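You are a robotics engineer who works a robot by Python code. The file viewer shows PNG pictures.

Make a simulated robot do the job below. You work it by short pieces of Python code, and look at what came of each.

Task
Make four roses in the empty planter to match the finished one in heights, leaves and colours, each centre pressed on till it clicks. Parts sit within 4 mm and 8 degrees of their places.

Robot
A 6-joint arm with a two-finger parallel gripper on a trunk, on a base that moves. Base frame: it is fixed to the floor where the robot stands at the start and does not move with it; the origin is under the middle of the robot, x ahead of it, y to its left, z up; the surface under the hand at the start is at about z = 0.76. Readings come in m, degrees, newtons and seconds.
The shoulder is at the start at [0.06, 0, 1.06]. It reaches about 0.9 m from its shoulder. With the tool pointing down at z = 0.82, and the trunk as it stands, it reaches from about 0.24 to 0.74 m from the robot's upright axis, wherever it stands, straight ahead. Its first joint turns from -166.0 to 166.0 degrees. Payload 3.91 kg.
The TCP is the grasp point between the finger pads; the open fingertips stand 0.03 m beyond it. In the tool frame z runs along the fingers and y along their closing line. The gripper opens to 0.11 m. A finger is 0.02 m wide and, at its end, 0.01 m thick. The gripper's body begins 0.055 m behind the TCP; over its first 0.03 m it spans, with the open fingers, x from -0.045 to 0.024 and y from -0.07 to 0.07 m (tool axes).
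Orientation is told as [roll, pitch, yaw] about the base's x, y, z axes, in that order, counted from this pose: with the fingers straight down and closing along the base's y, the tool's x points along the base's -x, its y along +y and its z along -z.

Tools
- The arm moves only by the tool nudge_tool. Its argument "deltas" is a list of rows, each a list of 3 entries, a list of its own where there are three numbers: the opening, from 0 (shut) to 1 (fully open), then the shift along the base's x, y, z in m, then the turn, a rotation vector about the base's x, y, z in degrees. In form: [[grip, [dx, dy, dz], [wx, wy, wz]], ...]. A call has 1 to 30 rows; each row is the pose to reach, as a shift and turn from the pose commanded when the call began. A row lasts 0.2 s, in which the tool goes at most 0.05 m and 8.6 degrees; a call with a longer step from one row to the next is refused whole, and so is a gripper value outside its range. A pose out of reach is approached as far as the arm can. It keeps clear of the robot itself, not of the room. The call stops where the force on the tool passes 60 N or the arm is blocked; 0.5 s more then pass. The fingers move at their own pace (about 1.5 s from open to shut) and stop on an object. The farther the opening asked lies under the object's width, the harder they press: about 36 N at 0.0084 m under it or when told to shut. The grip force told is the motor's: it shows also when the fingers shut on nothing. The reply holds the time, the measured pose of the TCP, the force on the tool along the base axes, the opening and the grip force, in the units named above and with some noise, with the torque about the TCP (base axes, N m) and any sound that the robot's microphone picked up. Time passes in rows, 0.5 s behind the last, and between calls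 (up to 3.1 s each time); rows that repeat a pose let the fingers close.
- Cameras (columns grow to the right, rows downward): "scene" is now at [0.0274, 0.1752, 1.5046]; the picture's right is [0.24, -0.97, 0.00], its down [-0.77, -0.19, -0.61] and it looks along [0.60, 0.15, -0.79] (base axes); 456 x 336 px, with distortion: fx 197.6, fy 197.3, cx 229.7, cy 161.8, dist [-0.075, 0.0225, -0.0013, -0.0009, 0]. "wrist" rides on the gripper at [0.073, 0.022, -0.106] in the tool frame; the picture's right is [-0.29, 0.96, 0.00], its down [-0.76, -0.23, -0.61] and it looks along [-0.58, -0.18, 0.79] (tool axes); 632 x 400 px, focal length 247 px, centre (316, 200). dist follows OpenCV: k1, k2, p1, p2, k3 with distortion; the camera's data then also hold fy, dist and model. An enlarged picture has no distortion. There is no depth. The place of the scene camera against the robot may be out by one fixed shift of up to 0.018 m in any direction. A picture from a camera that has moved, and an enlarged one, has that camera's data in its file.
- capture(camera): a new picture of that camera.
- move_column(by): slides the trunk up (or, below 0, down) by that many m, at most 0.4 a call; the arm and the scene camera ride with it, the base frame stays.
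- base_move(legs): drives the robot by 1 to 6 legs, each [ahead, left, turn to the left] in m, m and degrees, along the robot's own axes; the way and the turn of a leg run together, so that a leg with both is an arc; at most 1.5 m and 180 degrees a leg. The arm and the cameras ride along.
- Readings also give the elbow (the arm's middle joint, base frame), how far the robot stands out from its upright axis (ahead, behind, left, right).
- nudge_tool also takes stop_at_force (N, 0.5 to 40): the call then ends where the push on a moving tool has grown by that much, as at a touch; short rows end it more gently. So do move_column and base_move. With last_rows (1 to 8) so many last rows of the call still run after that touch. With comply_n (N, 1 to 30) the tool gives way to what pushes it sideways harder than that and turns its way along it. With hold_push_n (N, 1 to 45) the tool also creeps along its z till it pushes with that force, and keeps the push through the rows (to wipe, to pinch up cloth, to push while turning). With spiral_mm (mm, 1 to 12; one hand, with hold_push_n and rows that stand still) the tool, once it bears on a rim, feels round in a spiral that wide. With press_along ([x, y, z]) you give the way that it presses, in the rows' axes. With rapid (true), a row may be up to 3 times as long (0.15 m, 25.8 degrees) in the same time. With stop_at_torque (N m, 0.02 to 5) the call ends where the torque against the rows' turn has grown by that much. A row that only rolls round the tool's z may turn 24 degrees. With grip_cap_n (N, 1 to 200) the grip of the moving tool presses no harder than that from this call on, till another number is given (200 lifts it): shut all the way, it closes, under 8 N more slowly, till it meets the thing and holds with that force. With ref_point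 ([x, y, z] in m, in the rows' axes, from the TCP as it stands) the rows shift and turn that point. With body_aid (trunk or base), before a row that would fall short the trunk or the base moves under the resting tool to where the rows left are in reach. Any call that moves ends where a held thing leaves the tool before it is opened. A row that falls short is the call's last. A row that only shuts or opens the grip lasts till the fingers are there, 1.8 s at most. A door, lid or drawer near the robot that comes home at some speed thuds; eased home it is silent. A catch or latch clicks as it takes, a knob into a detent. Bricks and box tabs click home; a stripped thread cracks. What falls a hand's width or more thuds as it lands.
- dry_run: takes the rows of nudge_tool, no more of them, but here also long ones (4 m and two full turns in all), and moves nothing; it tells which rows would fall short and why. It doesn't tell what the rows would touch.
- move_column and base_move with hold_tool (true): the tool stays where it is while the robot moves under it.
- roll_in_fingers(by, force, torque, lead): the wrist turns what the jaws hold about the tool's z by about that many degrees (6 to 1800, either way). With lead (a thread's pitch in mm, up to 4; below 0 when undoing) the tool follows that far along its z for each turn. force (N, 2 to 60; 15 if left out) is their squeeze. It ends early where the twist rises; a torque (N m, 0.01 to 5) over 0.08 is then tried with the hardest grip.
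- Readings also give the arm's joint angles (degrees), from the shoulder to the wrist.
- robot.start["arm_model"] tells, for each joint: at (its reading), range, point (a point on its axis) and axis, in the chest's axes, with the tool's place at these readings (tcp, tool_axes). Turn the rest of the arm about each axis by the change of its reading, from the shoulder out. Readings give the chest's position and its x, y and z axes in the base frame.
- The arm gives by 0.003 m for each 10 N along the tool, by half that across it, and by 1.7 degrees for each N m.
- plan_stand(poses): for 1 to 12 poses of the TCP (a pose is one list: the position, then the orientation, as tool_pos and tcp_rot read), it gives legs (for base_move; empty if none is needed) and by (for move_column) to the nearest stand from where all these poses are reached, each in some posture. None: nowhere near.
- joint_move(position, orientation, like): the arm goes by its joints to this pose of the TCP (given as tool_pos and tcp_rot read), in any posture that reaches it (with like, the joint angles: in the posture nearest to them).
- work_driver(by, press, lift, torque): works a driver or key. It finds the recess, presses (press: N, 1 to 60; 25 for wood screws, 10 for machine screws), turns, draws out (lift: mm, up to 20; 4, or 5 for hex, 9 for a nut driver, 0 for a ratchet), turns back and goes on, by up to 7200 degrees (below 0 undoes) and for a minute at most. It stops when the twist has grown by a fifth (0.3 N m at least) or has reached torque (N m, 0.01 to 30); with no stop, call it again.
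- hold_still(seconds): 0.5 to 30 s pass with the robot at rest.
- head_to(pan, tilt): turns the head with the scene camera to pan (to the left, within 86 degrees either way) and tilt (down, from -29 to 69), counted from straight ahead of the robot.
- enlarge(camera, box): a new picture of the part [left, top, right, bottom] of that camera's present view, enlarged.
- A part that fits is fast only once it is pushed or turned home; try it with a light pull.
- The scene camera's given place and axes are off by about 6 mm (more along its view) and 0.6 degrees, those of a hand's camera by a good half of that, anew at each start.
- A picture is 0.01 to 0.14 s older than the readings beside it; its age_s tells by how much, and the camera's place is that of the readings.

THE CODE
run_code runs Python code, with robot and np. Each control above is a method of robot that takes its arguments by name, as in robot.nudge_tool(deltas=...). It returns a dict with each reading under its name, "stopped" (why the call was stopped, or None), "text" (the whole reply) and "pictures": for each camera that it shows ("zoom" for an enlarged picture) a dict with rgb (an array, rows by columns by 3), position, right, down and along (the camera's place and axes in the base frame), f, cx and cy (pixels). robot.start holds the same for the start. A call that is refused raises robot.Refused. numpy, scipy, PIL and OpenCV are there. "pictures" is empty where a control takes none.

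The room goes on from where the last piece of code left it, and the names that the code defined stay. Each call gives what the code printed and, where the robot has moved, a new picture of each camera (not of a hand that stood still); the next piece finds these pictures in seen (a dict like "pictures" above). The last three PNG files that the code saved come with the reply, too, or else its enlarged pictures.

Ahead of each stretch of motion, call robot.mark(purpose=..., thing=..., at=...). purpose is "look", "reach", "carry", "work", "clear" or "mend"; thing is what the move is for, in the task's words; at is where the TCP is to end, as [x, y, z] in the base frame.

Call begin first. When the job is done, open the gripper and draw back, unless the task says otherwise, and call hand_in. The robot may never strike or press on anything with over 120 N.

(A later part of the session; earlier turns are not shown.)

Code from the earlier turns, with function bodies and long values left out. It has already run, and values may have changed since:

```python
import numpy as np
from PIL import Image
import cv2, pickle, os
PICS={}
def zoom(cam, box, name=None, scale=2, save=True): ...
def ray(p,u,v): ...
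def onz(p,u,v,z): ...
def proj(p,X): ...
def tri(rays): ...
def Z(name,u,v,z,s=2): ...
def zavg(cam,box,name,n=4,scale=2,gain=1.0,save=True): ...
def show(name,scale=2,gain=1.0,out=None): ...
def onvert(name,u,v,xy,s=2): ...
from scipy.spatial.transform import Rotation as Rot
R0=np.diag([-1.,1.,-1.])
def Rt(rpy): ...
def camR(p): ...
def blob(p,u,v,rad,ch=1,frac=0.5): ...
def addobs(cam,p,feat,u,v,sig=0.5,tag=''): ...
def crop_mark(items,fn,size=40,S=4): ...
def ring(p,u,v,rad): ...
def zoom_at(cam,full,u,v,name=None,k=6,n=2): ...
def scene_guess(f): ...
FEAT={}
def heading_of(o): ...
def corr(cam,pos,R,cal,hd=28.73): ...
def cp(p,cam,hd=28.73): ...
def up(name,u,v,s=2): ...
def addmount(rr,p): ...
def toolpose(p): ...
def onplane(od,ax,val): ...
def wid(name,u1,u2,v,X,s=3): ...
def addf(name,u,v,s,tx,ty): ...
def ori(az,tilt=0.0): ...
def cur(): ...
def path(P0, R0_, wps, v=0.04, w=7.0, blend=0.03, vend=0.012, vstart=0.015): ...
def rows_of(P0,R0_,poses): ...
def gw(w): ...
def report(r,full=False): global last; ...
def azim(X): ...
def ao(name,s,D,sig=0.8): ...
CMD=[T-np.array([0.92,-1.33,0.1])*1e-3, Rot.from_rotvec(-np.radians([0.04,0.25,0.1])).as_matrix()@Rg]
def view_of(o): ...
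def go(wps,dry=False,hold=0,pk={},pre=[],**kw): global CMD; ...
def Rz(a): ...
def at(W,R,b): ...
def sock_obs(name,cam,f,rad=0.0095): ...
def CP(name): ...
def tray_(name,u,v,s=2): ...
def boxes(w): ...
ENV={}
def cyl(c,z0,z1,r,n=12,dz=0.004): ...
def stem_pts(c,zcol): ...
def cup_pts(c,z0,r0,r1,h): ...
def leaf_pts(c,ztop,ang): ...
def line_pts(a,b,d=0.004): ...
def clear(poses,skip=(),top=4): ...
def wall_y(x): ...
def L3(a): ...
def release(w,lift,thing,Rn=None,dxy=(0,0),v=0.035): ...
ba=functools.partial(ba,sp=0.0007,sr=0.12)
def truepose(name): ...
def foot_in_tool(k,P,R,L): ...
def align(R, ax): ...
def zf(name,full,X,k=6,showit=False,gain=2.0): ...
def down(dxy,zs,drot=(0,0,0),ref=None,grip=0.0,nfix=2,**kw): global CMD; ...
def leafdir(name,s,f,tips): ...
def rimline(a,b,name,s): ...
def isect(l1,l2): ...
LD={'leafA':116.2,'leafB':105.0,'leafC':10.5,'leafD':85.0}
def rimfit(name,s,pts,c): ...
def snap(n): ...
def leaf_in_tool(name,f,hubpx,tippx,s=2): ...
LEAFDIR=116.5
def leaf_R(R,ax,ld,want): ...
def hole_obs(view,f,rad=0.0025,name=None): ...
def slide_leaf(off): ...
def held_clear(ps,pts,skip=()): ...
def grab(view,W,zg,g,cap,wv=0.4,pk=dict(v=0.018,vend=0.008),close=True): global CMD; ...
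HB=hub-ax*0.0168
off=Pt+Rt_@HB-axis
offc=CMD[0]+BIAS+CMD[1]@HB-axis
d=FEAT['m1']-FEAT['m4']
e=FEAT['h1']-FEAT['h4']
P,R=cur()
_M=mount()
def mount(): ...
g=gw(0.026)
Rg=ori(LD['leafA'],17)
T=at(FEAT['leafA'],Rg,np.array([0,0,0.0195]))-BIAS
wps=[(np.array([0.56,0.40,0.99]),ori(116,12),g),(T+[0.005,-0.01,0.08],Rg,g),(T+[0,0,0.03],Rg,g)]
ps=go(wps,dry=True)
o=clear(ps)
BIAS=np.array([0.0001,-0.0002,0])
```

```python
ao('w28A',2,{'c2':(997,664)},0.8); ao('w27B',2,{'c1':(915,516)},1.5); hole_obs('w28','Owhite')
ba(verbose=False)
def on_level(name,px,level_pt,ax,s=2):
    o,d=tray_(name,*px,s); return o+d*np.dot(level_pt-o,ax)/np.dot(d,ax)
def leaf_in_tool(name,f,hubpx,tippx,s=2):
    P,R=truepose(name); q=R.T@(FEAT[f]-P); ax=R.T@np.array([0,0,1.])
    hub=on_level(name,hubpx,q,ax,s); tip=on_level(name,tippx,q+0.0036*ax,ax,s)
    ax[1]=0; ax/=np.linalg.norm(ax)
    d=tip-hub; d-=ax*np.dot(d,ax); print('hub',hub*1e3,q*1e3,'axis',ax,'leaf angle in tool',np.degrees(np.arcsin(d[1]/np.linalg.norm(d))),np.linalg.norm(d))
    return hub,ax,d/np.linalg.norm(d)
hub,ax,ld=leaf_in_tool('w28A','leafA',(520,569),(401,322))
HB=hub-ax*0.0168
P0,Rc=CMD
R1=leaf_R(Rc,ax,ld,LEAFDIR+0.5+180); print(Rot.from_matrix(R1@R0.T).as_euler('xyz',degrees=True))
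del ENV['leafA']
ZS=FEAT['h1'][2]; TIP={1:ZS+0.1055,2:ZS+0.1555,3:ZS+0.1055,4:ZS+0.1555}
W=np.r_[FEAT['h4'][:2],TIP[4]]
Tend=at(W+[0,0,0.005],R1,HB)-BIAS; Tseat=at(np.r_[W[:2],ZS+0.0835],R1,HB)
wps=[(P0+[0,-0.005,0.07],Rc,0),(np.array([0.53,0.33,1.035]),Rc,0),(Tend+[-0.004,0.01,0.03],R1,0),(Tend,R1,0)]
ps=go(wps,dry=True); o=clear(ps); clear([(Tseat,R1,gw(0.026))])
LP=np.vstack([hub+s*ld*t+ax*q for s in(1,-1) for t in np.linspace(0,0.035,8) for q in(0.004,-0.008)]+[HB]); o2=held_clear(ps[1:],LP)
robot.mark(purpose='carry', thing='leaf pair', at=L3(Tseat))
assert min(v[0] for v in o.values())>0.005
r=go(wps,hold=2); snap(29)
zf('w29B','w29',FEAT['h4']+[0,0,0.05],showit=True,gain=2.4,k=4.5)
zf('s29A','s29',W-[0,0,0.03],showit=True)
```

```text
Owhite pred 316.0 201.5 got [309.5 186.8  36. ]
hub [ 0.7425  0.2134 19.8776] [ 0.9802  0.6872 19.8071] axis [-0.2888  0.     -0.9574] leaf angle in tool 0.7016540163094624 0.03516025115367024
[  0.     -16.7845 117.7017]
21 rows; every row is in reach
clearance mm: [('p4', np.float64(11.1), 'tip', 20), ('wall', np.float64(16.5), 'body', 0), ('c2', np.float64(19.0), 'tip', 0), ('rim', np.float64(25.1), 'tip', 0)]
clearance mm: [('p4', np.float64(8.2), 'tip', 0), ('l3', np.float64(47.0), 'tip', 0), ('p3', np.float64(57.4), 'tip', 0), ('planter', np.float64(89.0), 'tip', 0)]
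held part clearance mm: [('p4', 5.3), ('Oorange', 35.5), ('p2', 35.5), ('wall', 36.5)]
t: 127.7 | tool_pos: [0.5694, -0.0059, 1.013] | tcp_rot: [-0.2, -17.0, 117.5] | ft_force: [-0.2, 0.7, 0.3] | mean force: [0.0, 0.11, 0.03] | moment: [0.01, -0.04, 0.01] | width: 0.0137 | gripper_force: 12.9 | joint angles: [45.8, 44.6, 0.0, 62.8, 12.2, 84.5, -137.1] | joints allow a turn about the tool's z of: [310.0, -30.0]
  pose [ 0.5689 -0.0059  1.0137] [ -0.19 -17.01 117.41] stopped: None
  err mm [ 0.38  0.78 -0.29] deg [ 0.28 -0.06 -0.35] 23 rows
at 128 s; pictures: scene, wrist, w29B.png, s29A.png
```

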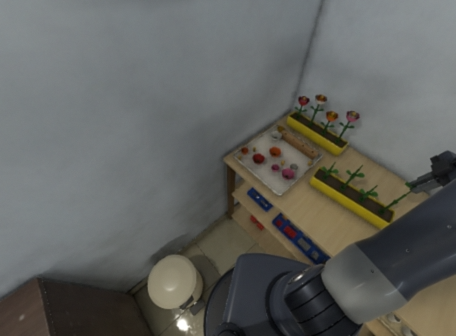

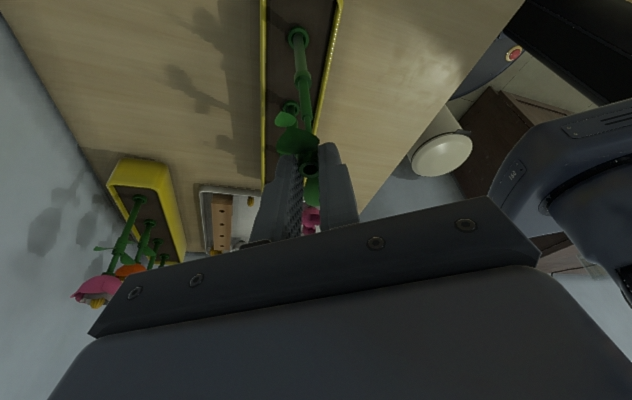

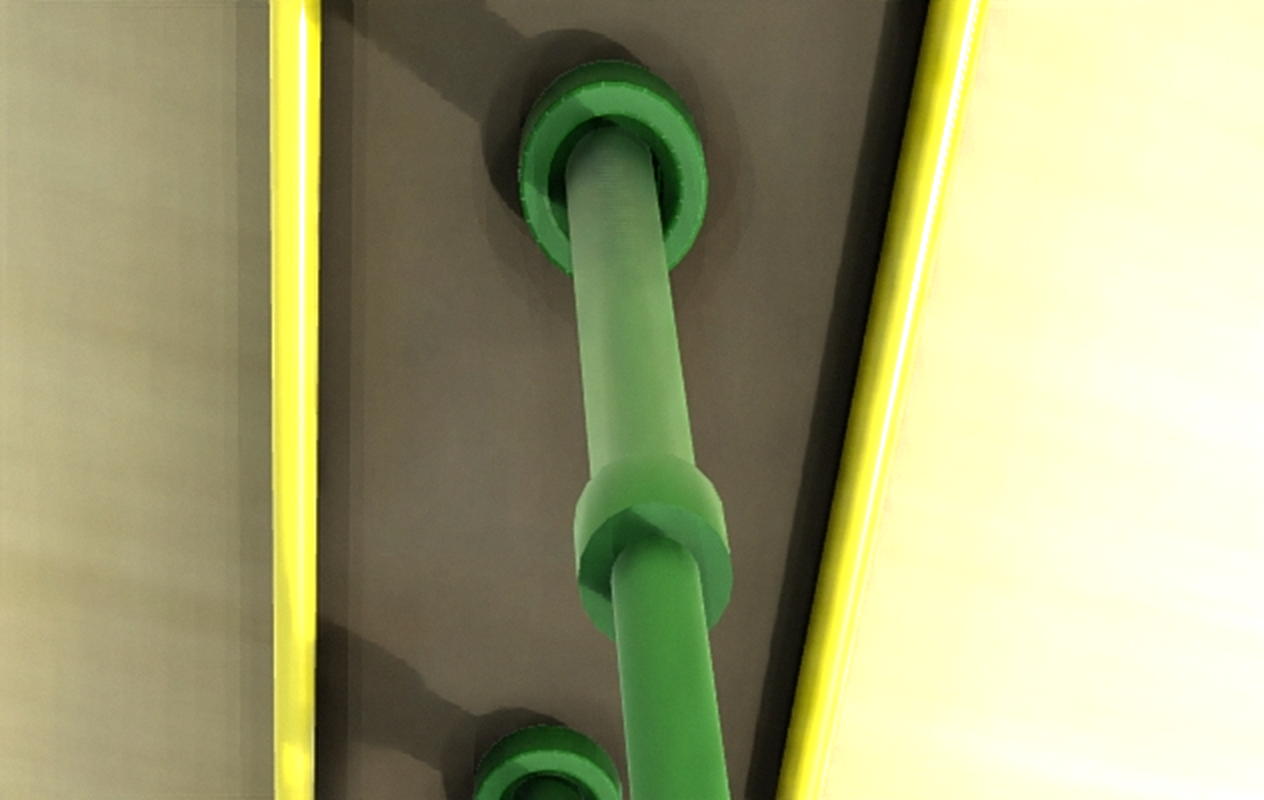

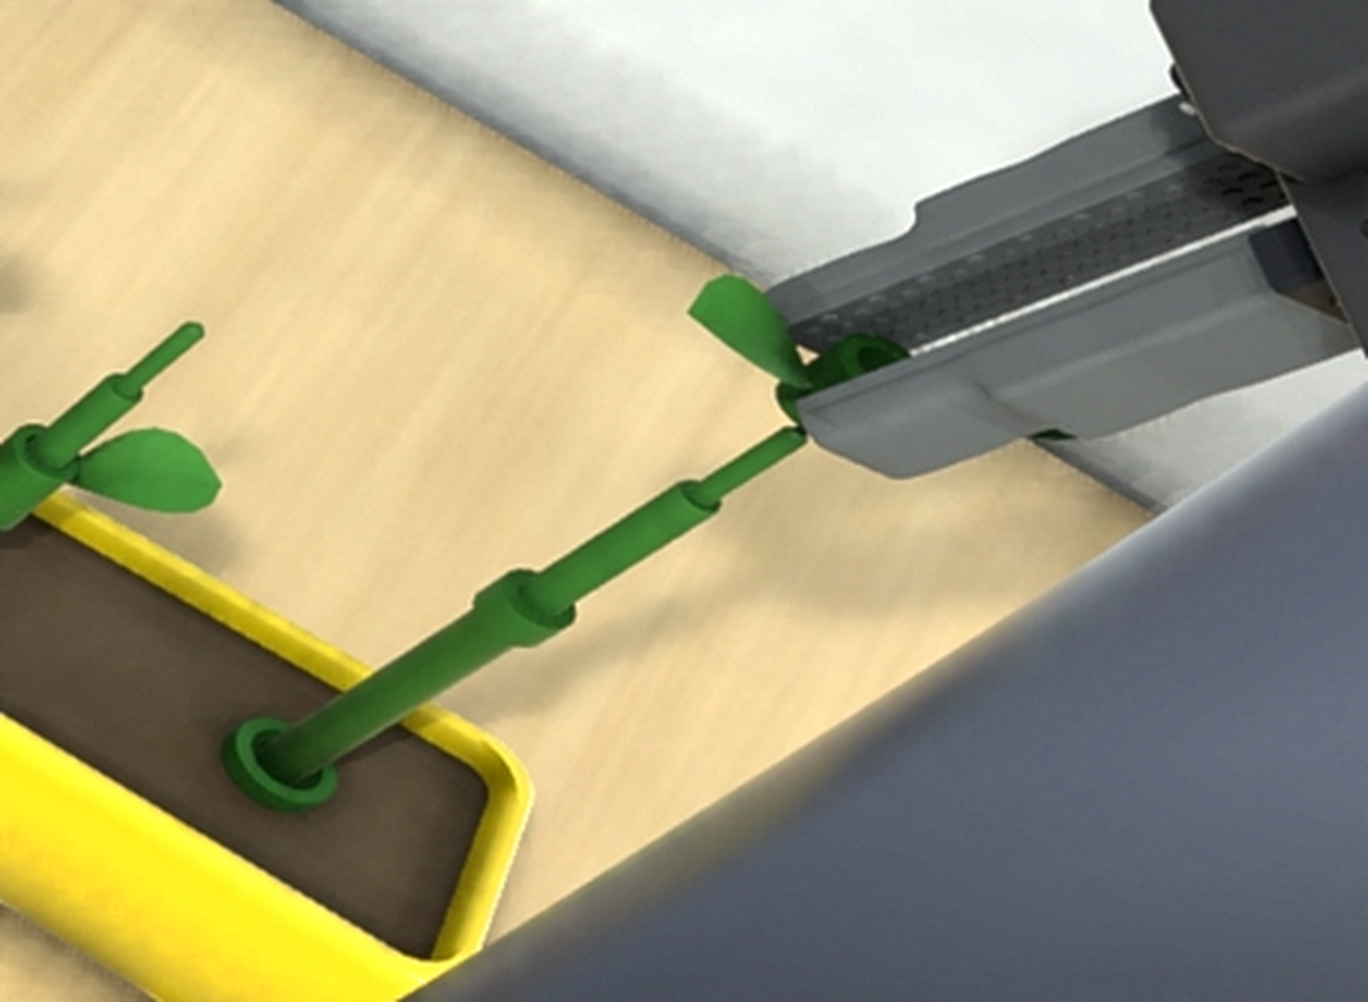

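```python
ao('w29B',2,{'h4':(615,183),'p4col':(656,577)},1.0)
ao('s29A',3,{'p4col':(545,597),'p4sh':(703,497),'p3tip':(194,331),'p4tip':(795,437)},0.7)
ao('w23C',2,{'p4tip':(313,734)},1.0)
ba(only=['h4','p4col','p4sh','p4tip'])
Pt,Rt_=truepose('w29'); print('true-cmd',(Pt-CMD[0])*1e3)
print('leaf tip scene',proj(CP('s29A'),Pt+Rt_@(hub-ld*0.0348+ax*0.0036))*3+1,'seen 688,313')
axis=np.r_[(FEAT['h4'][:2]+FEAT['p4col'][:2]+FEAT['p4sh'][:2]+FEAT['p4tip'][:2])/4,ZS+0.129]
off=Pt+Rt_@HB-axis; offc=CMD[0]+BIAS+CMD[1]@HB-axis; print('hub bottom - shoulder',off*1e3,offc*1e3)
d=Rt_@ld; print('leaf dir',np.degrees(np.arctan2(d[1],d[0]))%180)
assert np.linalg.norm(off[:2])<0.0025
r=slide_leaf((off+offc)/2)
P,R=cur(); print('hub bottom',P+R@HB)
```

```text
rms 0.5 finger rms 1.05 [0.029  0.0099]
wrist t [2.51 1.5  0.03] +- [0.21 0.53 0.59]  r [-0.286  0.215  0.256] +- [0.077 0.066 0.054]
 view w28 [-0.02  0.71 -0.02] [ 0.03  -0.039  0.049]
 view w29 [0.23 0.04 0.08] [-0.004 -0.061 -0.012]
 view w3 [-0.43 -1.46 -0.36] [-0.073  0.03  -0.031]
 view w5 [0.38 0.11 0.1 ] [ 0.012 -0.053  0.013]
 view w6 [-0.58  0.41 -0.12] [0.051 0.065 0.002]
 view w7 [ 0.42 -0.12  0.24] [ 0.006 -0.028 -0.028]
 view w8 [0.27 0.64 0.31] [0.038 0.008 0.062]
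 view w9 [ 0.56 -0.28  0.24] [-0.015 -0.054 -0.027]
h4 [ 0.566  -0.0025  0.8177] [0.37 0.33 0.85]
p4col [ 0.5659 -0.0026  0.901 ] [0.38 0.38 0.82]
p4sh [ 0.5656 -0.0025  0.9468] [0.58 0.65 0.92]
p4tip [ 0.5653 -0.0021  0.9712] [0.57 0.66 0.93]
  res w16A p3col [0.4 2.9]
true-cmd [ 0.7097  0.8208 -0.2435]
leaf tip scene [[694.304 311.619]] seen 688,313
hub bottom - shoulder [ 1.145   1.1056 31.273 ] [ 0.4334 -0.1059 31.5   ]
leaf dir 116.63913734593746
t: 130.5 | tool_pos: [0.567, -0.0074, 0.9822] | tcp_rot: [-0.2, -17.0, 117.5] | ft_force: [0.9, -0.1, -0.4] | moment: [0.04, -0.01, 0.0] | width: 0.0137 | gripper_force: 12.7 | joint angles: [46.0, 46.6, 0.0, 65.3, 12.3, 80.3, -138.2] | joints allow a turn about the tool's z of: [310.0, -30.0] | stopped in row 12: the force on the tool changed by as much as was asked; the commanded pose now lies on the row's line, as far along as the tool got
  pose [ 0.5674 -0.0062  0.9816] [ -0.16 -16.98 117.48] stopped: stopped in row 12: the force on the tool changed by as much as was asked; the commanded pose now lies on the row's line, as far along as the tool got
  err mm [-0.38  0.99 46.54] deg [ 0.24 -0.05 -0.27] 23 rows
hub bottom [ 0.5649 -0.0017  0.9456]
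at 131 s; pictures: scene, wrist
```

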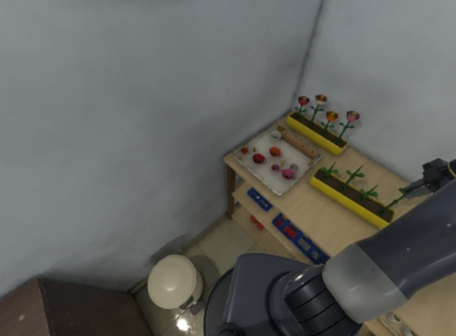

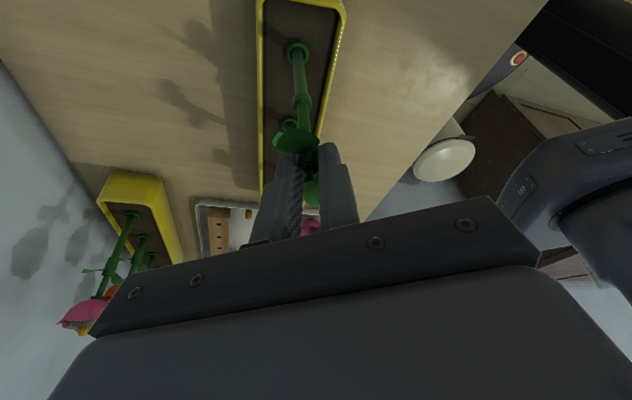

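```python
snap(30)
z=zoom_at('wrist',PICS['w30'],310,172,'w30B',k=6,n=4); show('w30B',2,4)
zf('w30A','w30',FEAT['h4']+[0,0,0.05],showit=True,gain=2.4,k=4.5)
zf('s30A','s30',W-[0,0,0.03],showit=True)
```

```text
at 131 s; pictures: w30B.png, w30A.png, s30A.png
```

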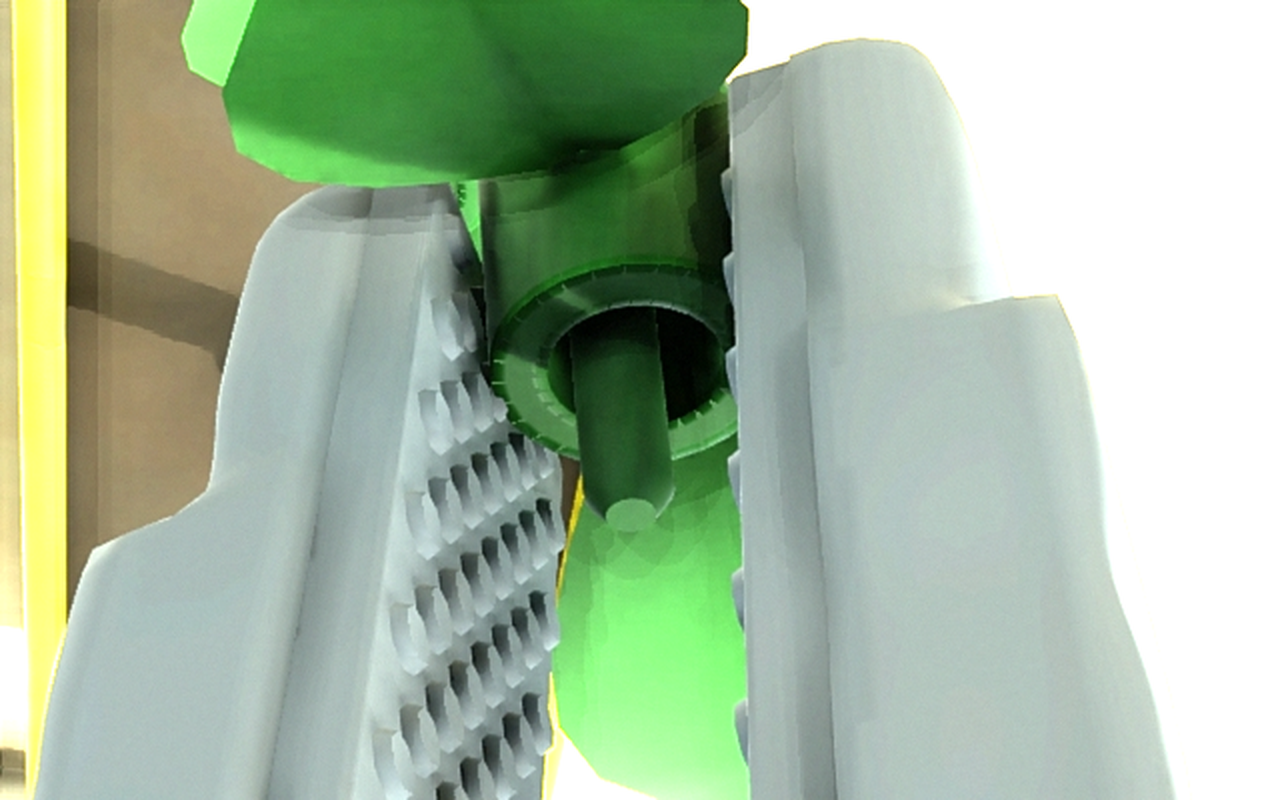

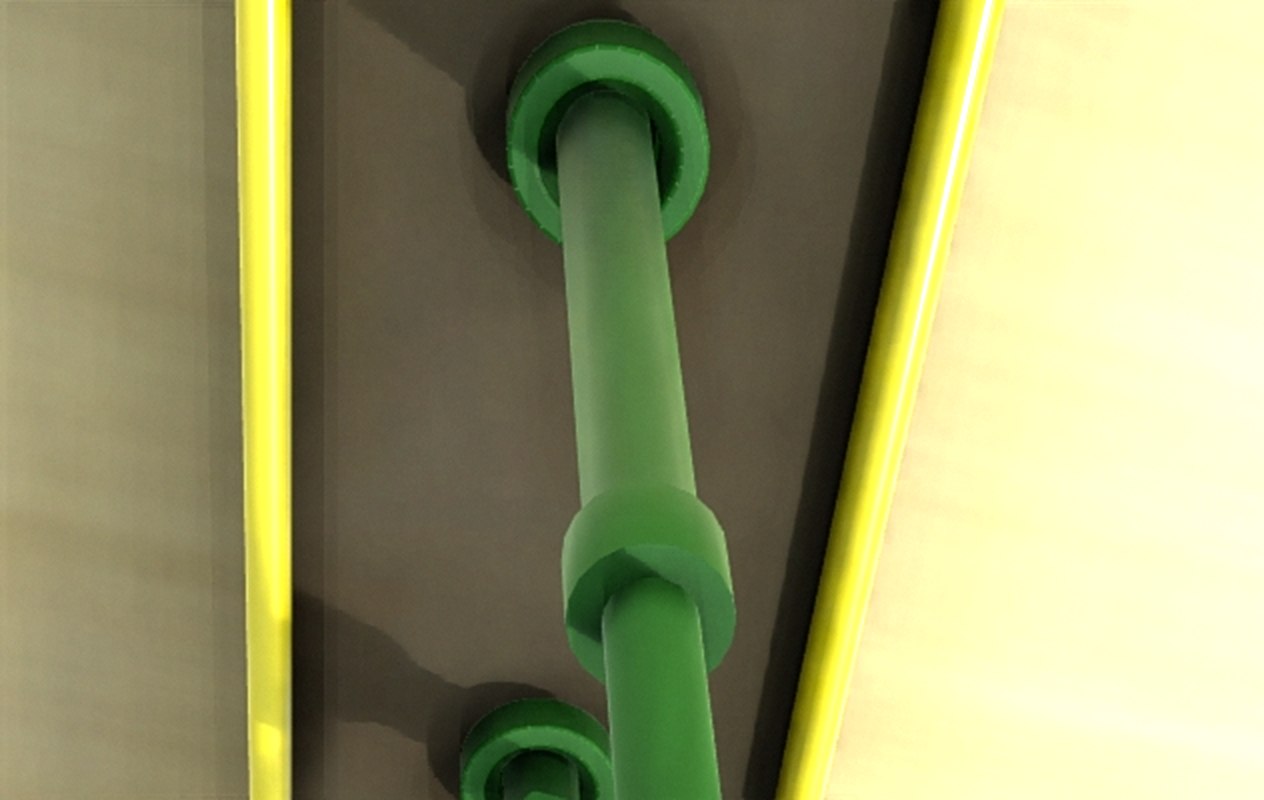

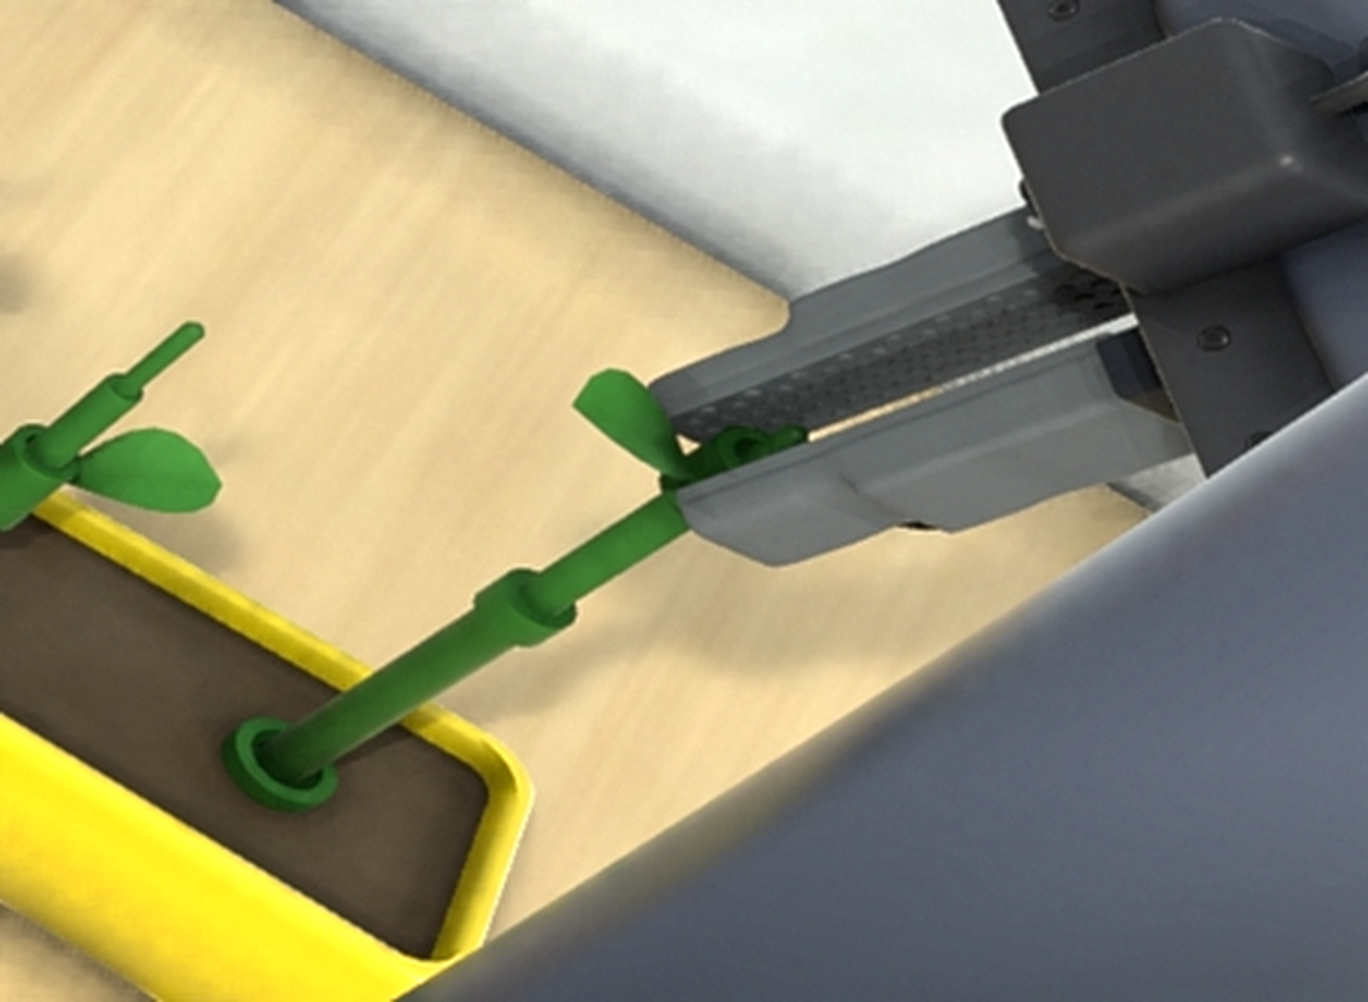

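```python
Pt,Rt_=truepose('w30')
hb=on_level('w30B',(636,365),hub,ax)
for h in (0.0085,0.0093,0.010):
    tp=on_level('w30B',(631,515),hub+ax*h,ax); print(h,Rt_@(tp-hb)*1e3)
ao('w30A',2,{'h4':(608,149),'p4col':(651,618)},1.0); ba(verbose=False); Pt,Rt_=truepose('w30')
print('axis - hub bottom',(axis-(Pt+Rt_@HB))*1e3)
for nm,px,b in (('w21B',(616,522),(634,381)),):
    P_,R_=truepose('w21'); h0=np.array([0.00107,0.0001,0.01773]); a0=np.array([-0.004,0,-1]); print('earlier',R_@(on_level(nm,px,h0+a0*0.0093,a0)-on_level(nm,b,h0,a0))*1e3)
```

```text
0.0085 [0.6286 1.432  8.5067]
0.0093 [0.8525 0.5116 9.303 ]
0.01 [ 1.0483 -0.2937  9.9998]
axis - hub bottom [ 0.8694 -0.5953  0.7846]
earlier [-0.3361 -2.0321  9.3131]
at 131 s; pictures: none, as the robot has not moved
```

```python
steps=[-0.5,0,1,1.5,2,3,5,5,5,5,5,5,4,2.5,2,1.5,1]
r=down([0.001,-0.0001],-np.cumsum(steps)*1e-3,stop_at_force=4)
P,R=cur(); print('hub bottom',P+R@HB)
```

```text
t: 134.6 | tool_pos: [0.5684, -0.0086, 0.9368] | tcp_rot: [-0.2, -17.0, 117.5] | ft_force: [-0.2, 0.7, 2.3] | moment: [-0.02, -0.02, 0.01] | width: 0.0137 | gripper_force: 12.8 | joint angles: [46.0, 50.5, 0.0, 67.1, 12.5, 74.8, -139.4] | joints allow a turn about the tool's z of: [310.0, -30.0] | stopped in row 17: the force on the tool changed by as much as was asked; the commanded pose now lies on the row's line, as far along as the tool got
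  pose [ 0.5692 -0.0063  0.9356] [ -0.26 -16.99 117.5 ] stopped: stopped in row 17: the force on the tool changed by as much as was asked; the commanded pose now lies on the row's line, as far along as the tool got
  err mm [0.44 0.97 1.97] deg [ 0.3  -0.12 -0.28] 17 rows
hub bottom [ 0.5668 -0.0018  0.8996]
at 135 s; pictures: scene, wrist
```

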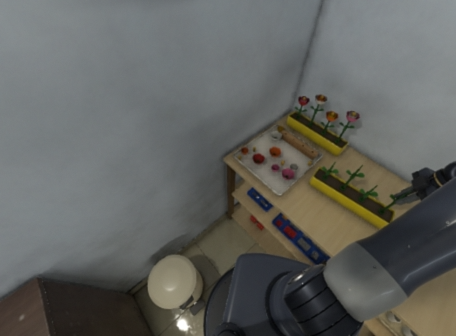

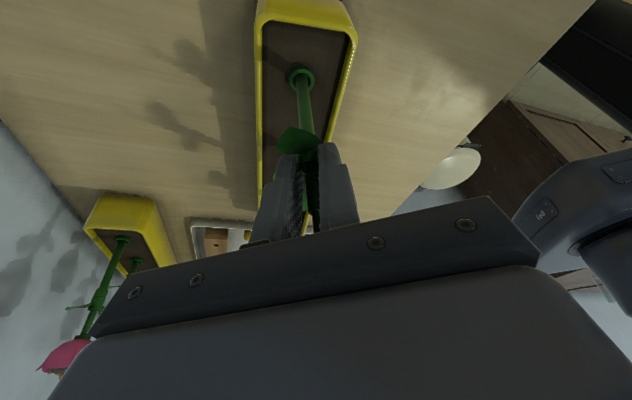

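```python
snap(31)
zf('s31A','s31',FEAT['m2']+[0,0,0.13],showit=False,gain=1.8)
zf('s31B','s31',FEAT['m4']+[0,0.02,0.13],showit=False,gain=1.8)
z,_=zavg('scene',[290,85,366,141],'s31C',n=8,save=False)
def crop(name,X,half,S,gain=1.8):
    u,v=proj(CP(name),X)[0]; M=np.array([[S,0,-(u-half)*S],[0,S,-(v-half)*S]],float)
    return cv2.warpAffine(np.clip(PICS[name]['rgb']*gain,0,255).astype(np.uint8),M,(int(2*half*S),int(2*half*S)),flags=cv2.INTER_CUBIC)
def unwrap(name,c,rad,z0,z1,gain=1.8,step=0.5,H=120):
    # picture of the cylinder of this radius round the vertical through c: columns are azimuth 0..360
    az=np.radians(np.arange(0,360,step)); zz=np.linspace(z1,z0,H)
    A,ZZ=np.meshgrid(az,zz); X=np.stack([c[0]+rad*np.cos(A),c[1]+rad*np.sin(A),ZZ],-1).reshape(-1,3)
    uv=proj(CP(name),X).reshape(H,len(az),2).astype(np.float32)
    return cv2.remap(np.clip(PICS[name]['rgb']*gain,0,255).astype(np.uint8),uv[...,0],uv[...,1],cv2.INTER_CUBIC)
def sheet(L,fn,step=0.25):
    rows=[]
    for lab,im in L:
        im=im.copy()
        for a in range(0,360,30):
            cv2.line(im,(int(a/step),0),(int(a/step),8),(0,255,255),1); cv2.putText(im,str(a),(int(a/step)+2,20),0,0.4,(0,255,255),1)
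        cv2.putText(im,lab,(4,im.shape[0]-6),0,0.5,(255,255,0),1); rows.append(im)
    Image.fromarray(np.vstack(rows)).save(fn)
ZS=FEAT['h1'][2]; ZF=FEAT['Ored'][2]-0.0105
L=[]
for k,dz in (('m1',0.0795),('m2',0.1295),('m3',0.0795),('m4',0.1295)):
    L.append((k,unwrap('s31C',FEAT[k],0.028,ZS+dz+0.022,ZS+dz+0.042,step=0.25,H=110)))
for k in ('Ored','Oorange','Opink','Owhite'):
    L.append((k,unwrap('s12A',FEAT[k],0.028,ZF+0.022,ZF+0.042,step=0.25,H=110)))
sheet(L,'unw.png'); show('s31C',3,1.8)
```

```text
at 135 s; pictures: unw.png, s31C.png
```

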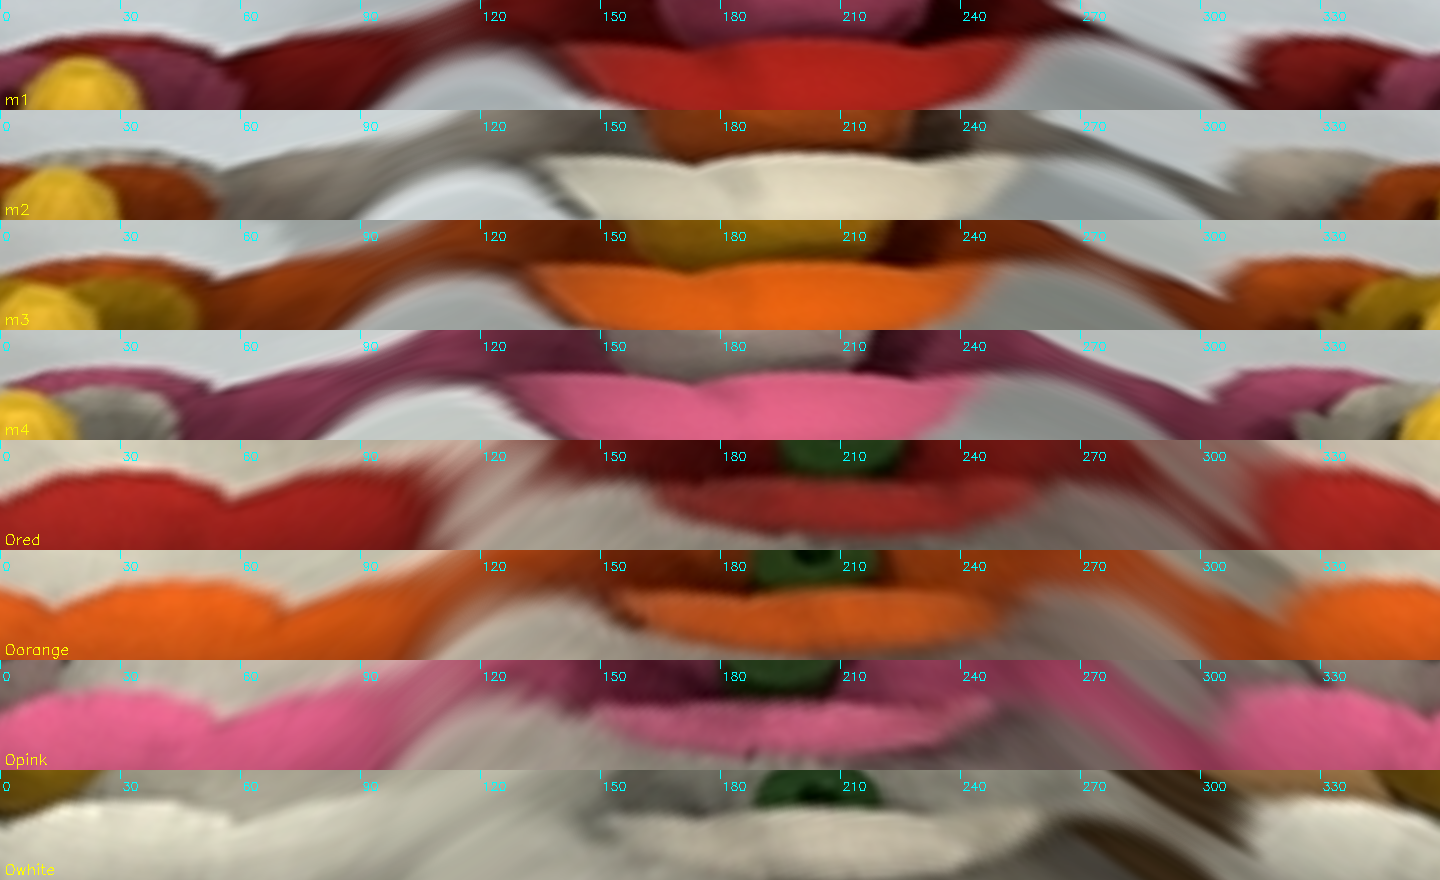

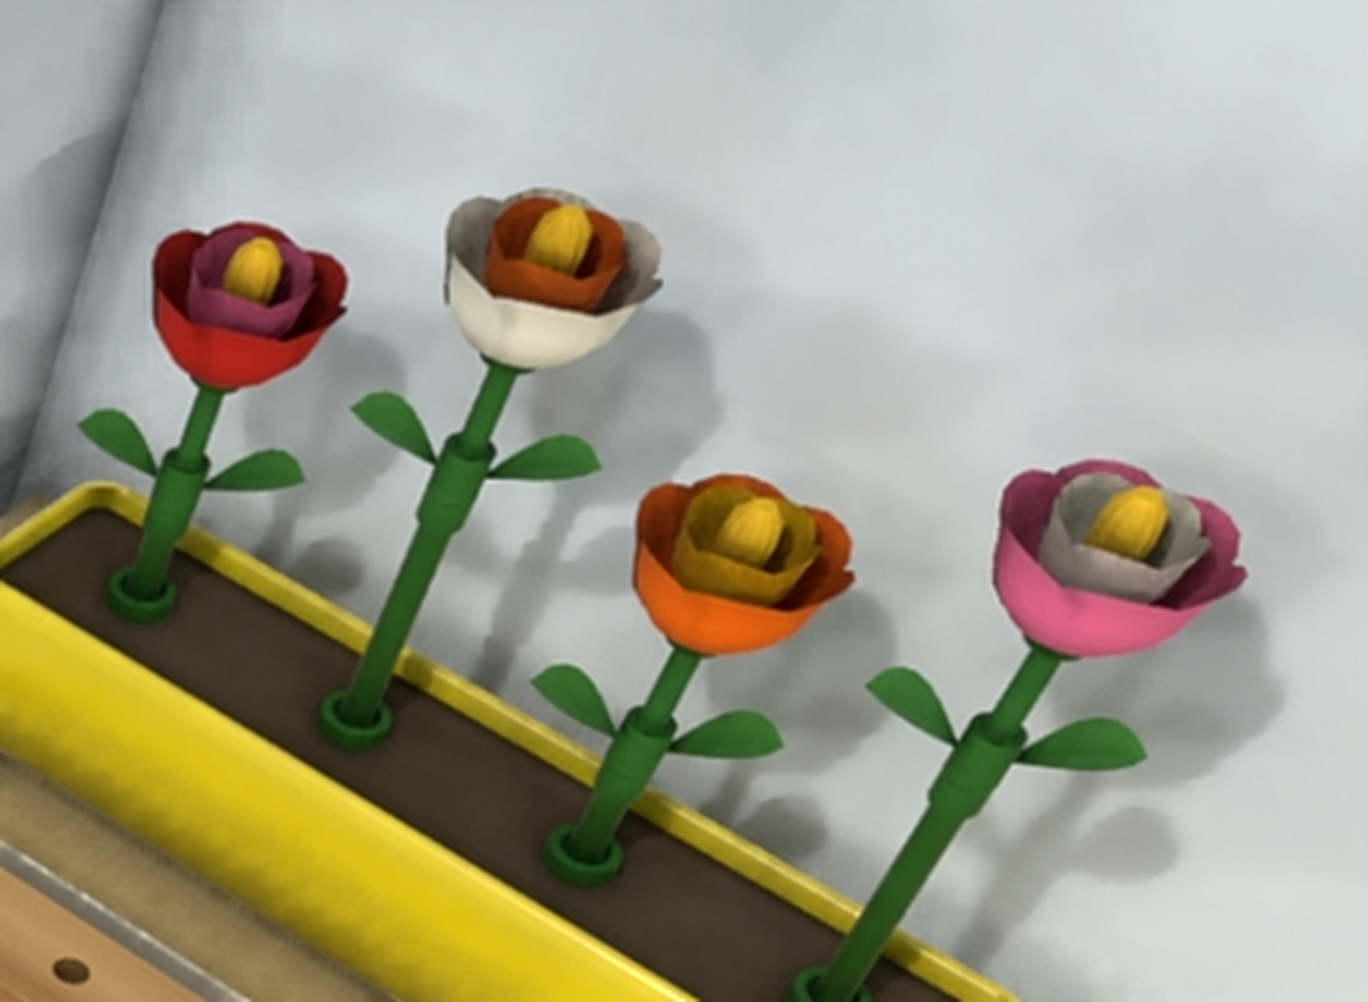

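```python
L=[]
for k,dz in (('m1',0.09),('m2',0.14),('m3',0.09),('m4',0.14)):
    L.append((k,unwrap('s31C',FEAT[k],0.0165,ZS+dz+0.018,ZS+dz+0.038,step=0.25,H=90,gain=2.3)))
for k,n in (('Ipink','s12A'),('Ipink','w13A'),('Iwhite','s12A'),('Iwhite','w12A'),('Iorange','s12A'),('Iorange','w27B'),('Iyellow','w2B'),('Iyellow','w10B'),('Iyellow','sR')):
    L.append((k+' '+n,unwrap(n,FEAT[k],0.0165,ZF+0.018,ZF+0.038,step=0.25,H=90,gain=2.3)))
sheet(L,'unw.png')
def profile(name,c,z0,z1,half,gain=2.0,S=12):
    # side picture: the vertical plane through c that faces the camera, S px per mm
    p=CP(name); d=np.array(c[:2])-p['position'][:2]; d/=np.linalg.norm(d); n=np.array([d[1],-d[0],0])
    xs=np.arange(-half,half,0.001/S); zs=np.arange(z1,z0,-0.001/S); Xg,Zg=np.meshgrid(xs,zs)
    X=(np.r_[c[:2],0]+Xg[...,None]*n+Zg[...,None]*np.array([0,0,1.])).reshape(-1,3)
    uv=proj(p,X).reshape(len(zs),len(xs),2).astype(np.float32)
    im=cv2.remap(np.clip(PICS[name]['rgb']*gain,0,255).astype(np.uint8),uv[...,0],uv[...,1],cv2.INTER_CUBIC)
    for k in range(0,int((z1-z0)*1000),5):
        y=im.shape[0]-k*S-1; cv2.line(im,(0,y),(12,y),(0,255,255),1); cv2.putText(im,str(k),(14,y),0,0.4,(0,255,255),1)
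    for k in range(-int(half*1000)//5*5,int(half*1000),5):
        x=int((k*0.001+half)*1000*S); cv2.line(im,(x,0),(x,10),(0,255,255),1); cv2.putText(im,str(k),(x+2,20),0,0.4,(0,255,255),1)
    return im
a=profile('w10C',FEAT['m3'],ZS+0.0795-0.005,ZS+0.0795+0.055,0.036)
b=profile('w28A',FEAT['c2'],ZF-0.005,ZF+0.055,0.015,gain=2.5)
Image.fromarray(np.hstack([a[:720],b[:720]])).save('prof.png')
```

```text
at 135 s; pictures: unw.png, prof.png
```

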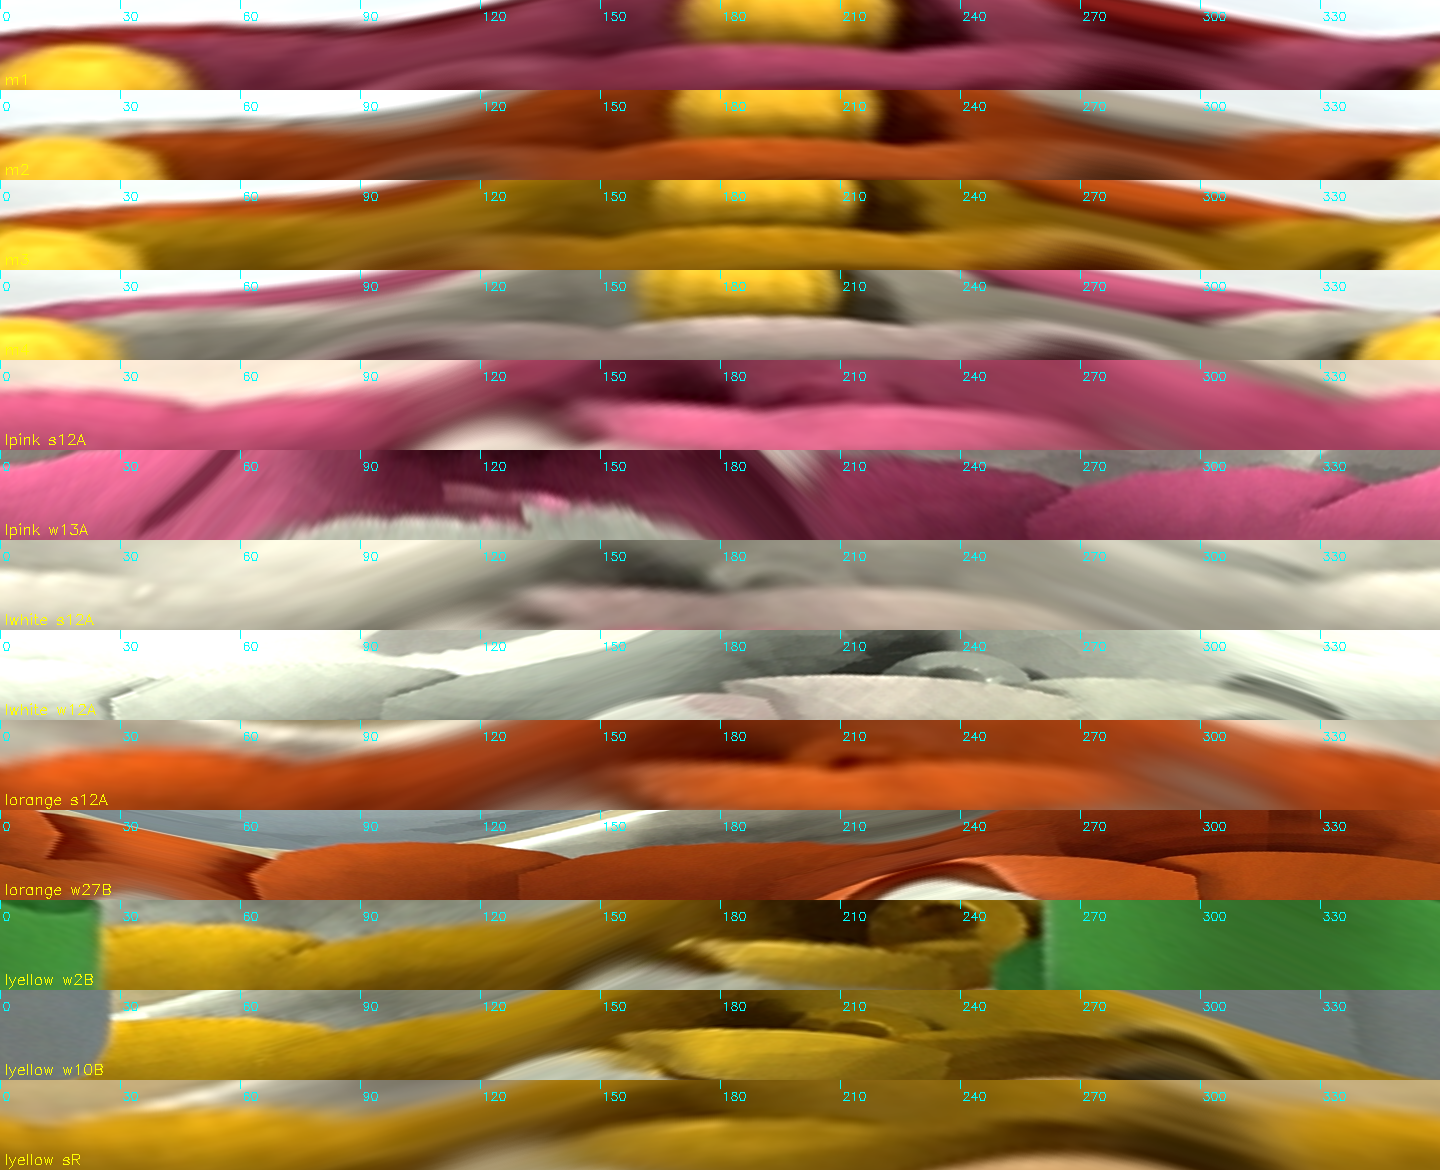

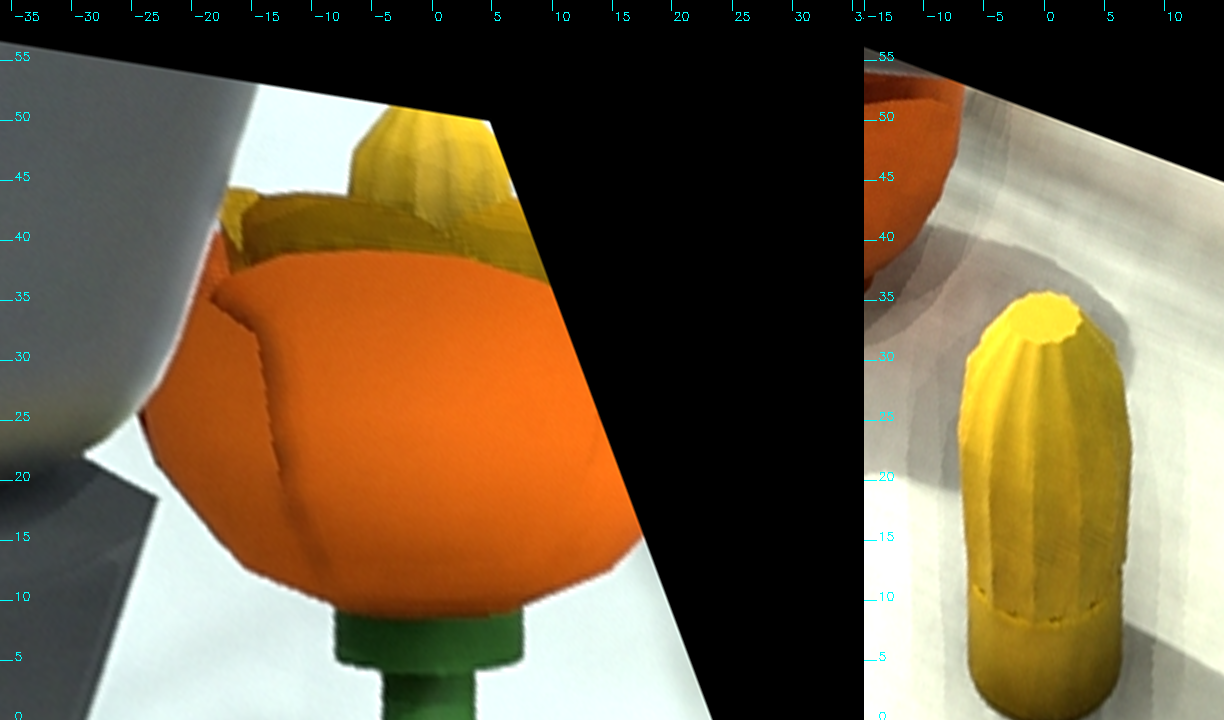

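```python
ENV['l4']=leaf_pts(FEAT['h4'],0.918,116.5)
for k in ['Ored','Oorange','Opink','Owhite']: ENV[k]=cup_pts(FEAT[k],ZF+0.005,0.009,0.0295,0.031)
for k in ['Iyellow','Iorange','Ipink','Iwhite']: ENV[k]=cup_pts(FEAT[k],ZF+0.002,0.006,0.0175,0.030)
for k in ['c1','c2','c3','c4']: ENV[k]=cyl(FEAT[k],ZF,ZF+0.0285,0.0072)
for k in ('rim','rack'): ENV[k]=ENV[k]+[-0.001,-0.0005,0.0015]
r=release(0.026,0.083,'leaf pair')
g=gw(0.072); ZGO=0.0415
Rg=ori(58,0); T=at(FEAT['Ored'],Rg,np.array([0,0,ZGO]))-BIAS
robot.mark(purpose='reach', thing='red outer petals', at=L3(T))
wps=[(np.array([0.50,0.22,1.03]),ori(90,7),g),(T+[0.003,-0.015,0.10],ori(60,0),g),(T+[0,0,0.028],Rg,g)]
ps=go(wps,dry=True); o=clear(ps); clear([(T,Rg,g)])
if min(v[0] for k,v in o.items())>0.006:
    r=go(wps,hold=1); snap(32)
    z,_=zavg('wrist',[170,40,470,230],'w32A',n=2,gain=2.2)
```

```text
t: 136.5 | tool_pos: [0.5704, -0.007, 1.0202] | tcp_rot: [-0.2, -17.0, 117.5] | ft_force: [0.3, 0.2, -0.5] | moment: [-0.01, -0.01, 0.01] | width: 0.0254 | gripper_force: 0.1 | joint angles: [45.9, 44.4, 0.0, 62.2, 12.1, 85.5, -137.0] | joints allow a turn about the tool's z of: [310.0, -30.0]
  pose [ 0.5702 -0.0062  1.0186] [ -0.28 -17.01 117.53] stopped: None
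  err mm [1.41 1.09 0.03] deg [ 0.32 -0.13 -0.26] 6 rows
19 rows; every row is in reach
clearance mm: [('Ored', np.float64(15.2), 'tip', 18), ('Oorange', np.float64(21.9), 'tip', 18), ('p2', np.float64(23.3), 'tip', 4), ('p4', np.float64(35.1), 'tip', 0)]
clearance mm: [('Ored', np.float64(5.8), 'tip', 0), ('Oorange', np.float64(15.0), 'finger', 0), ('rim', np.float64(18.0), 'tip', 0), ('c1', np.float64(37.2), 'tip', 0)]
t: 141.4 | tool_pos: [0.4619, 0.5165, 0.8452] | tcp_rot: [-0.4, -0.2, 58.1] | ft_force: [-0.1, 0.1, -0.9] | moment: [-0.01, 0.02, 0.02] | width: 0.0721 | gripper_force: 0.1 | joint angles: [-18.4, 60.8, 0.0, 63.2, -0.4, 55.7, -10.8] | joints allow a turn about the tool's z of: [180.0, -160.0]
  pose [0.4608 0.5166 0.8448] [-0.38 -0.08 58.14] stopped: None
  err mm [-1.81 -1.12  1.69] deg [-0.14 -0.36  0.14] 20 rows
at 141 s; pictures: scene, wrist, w32A.png
```

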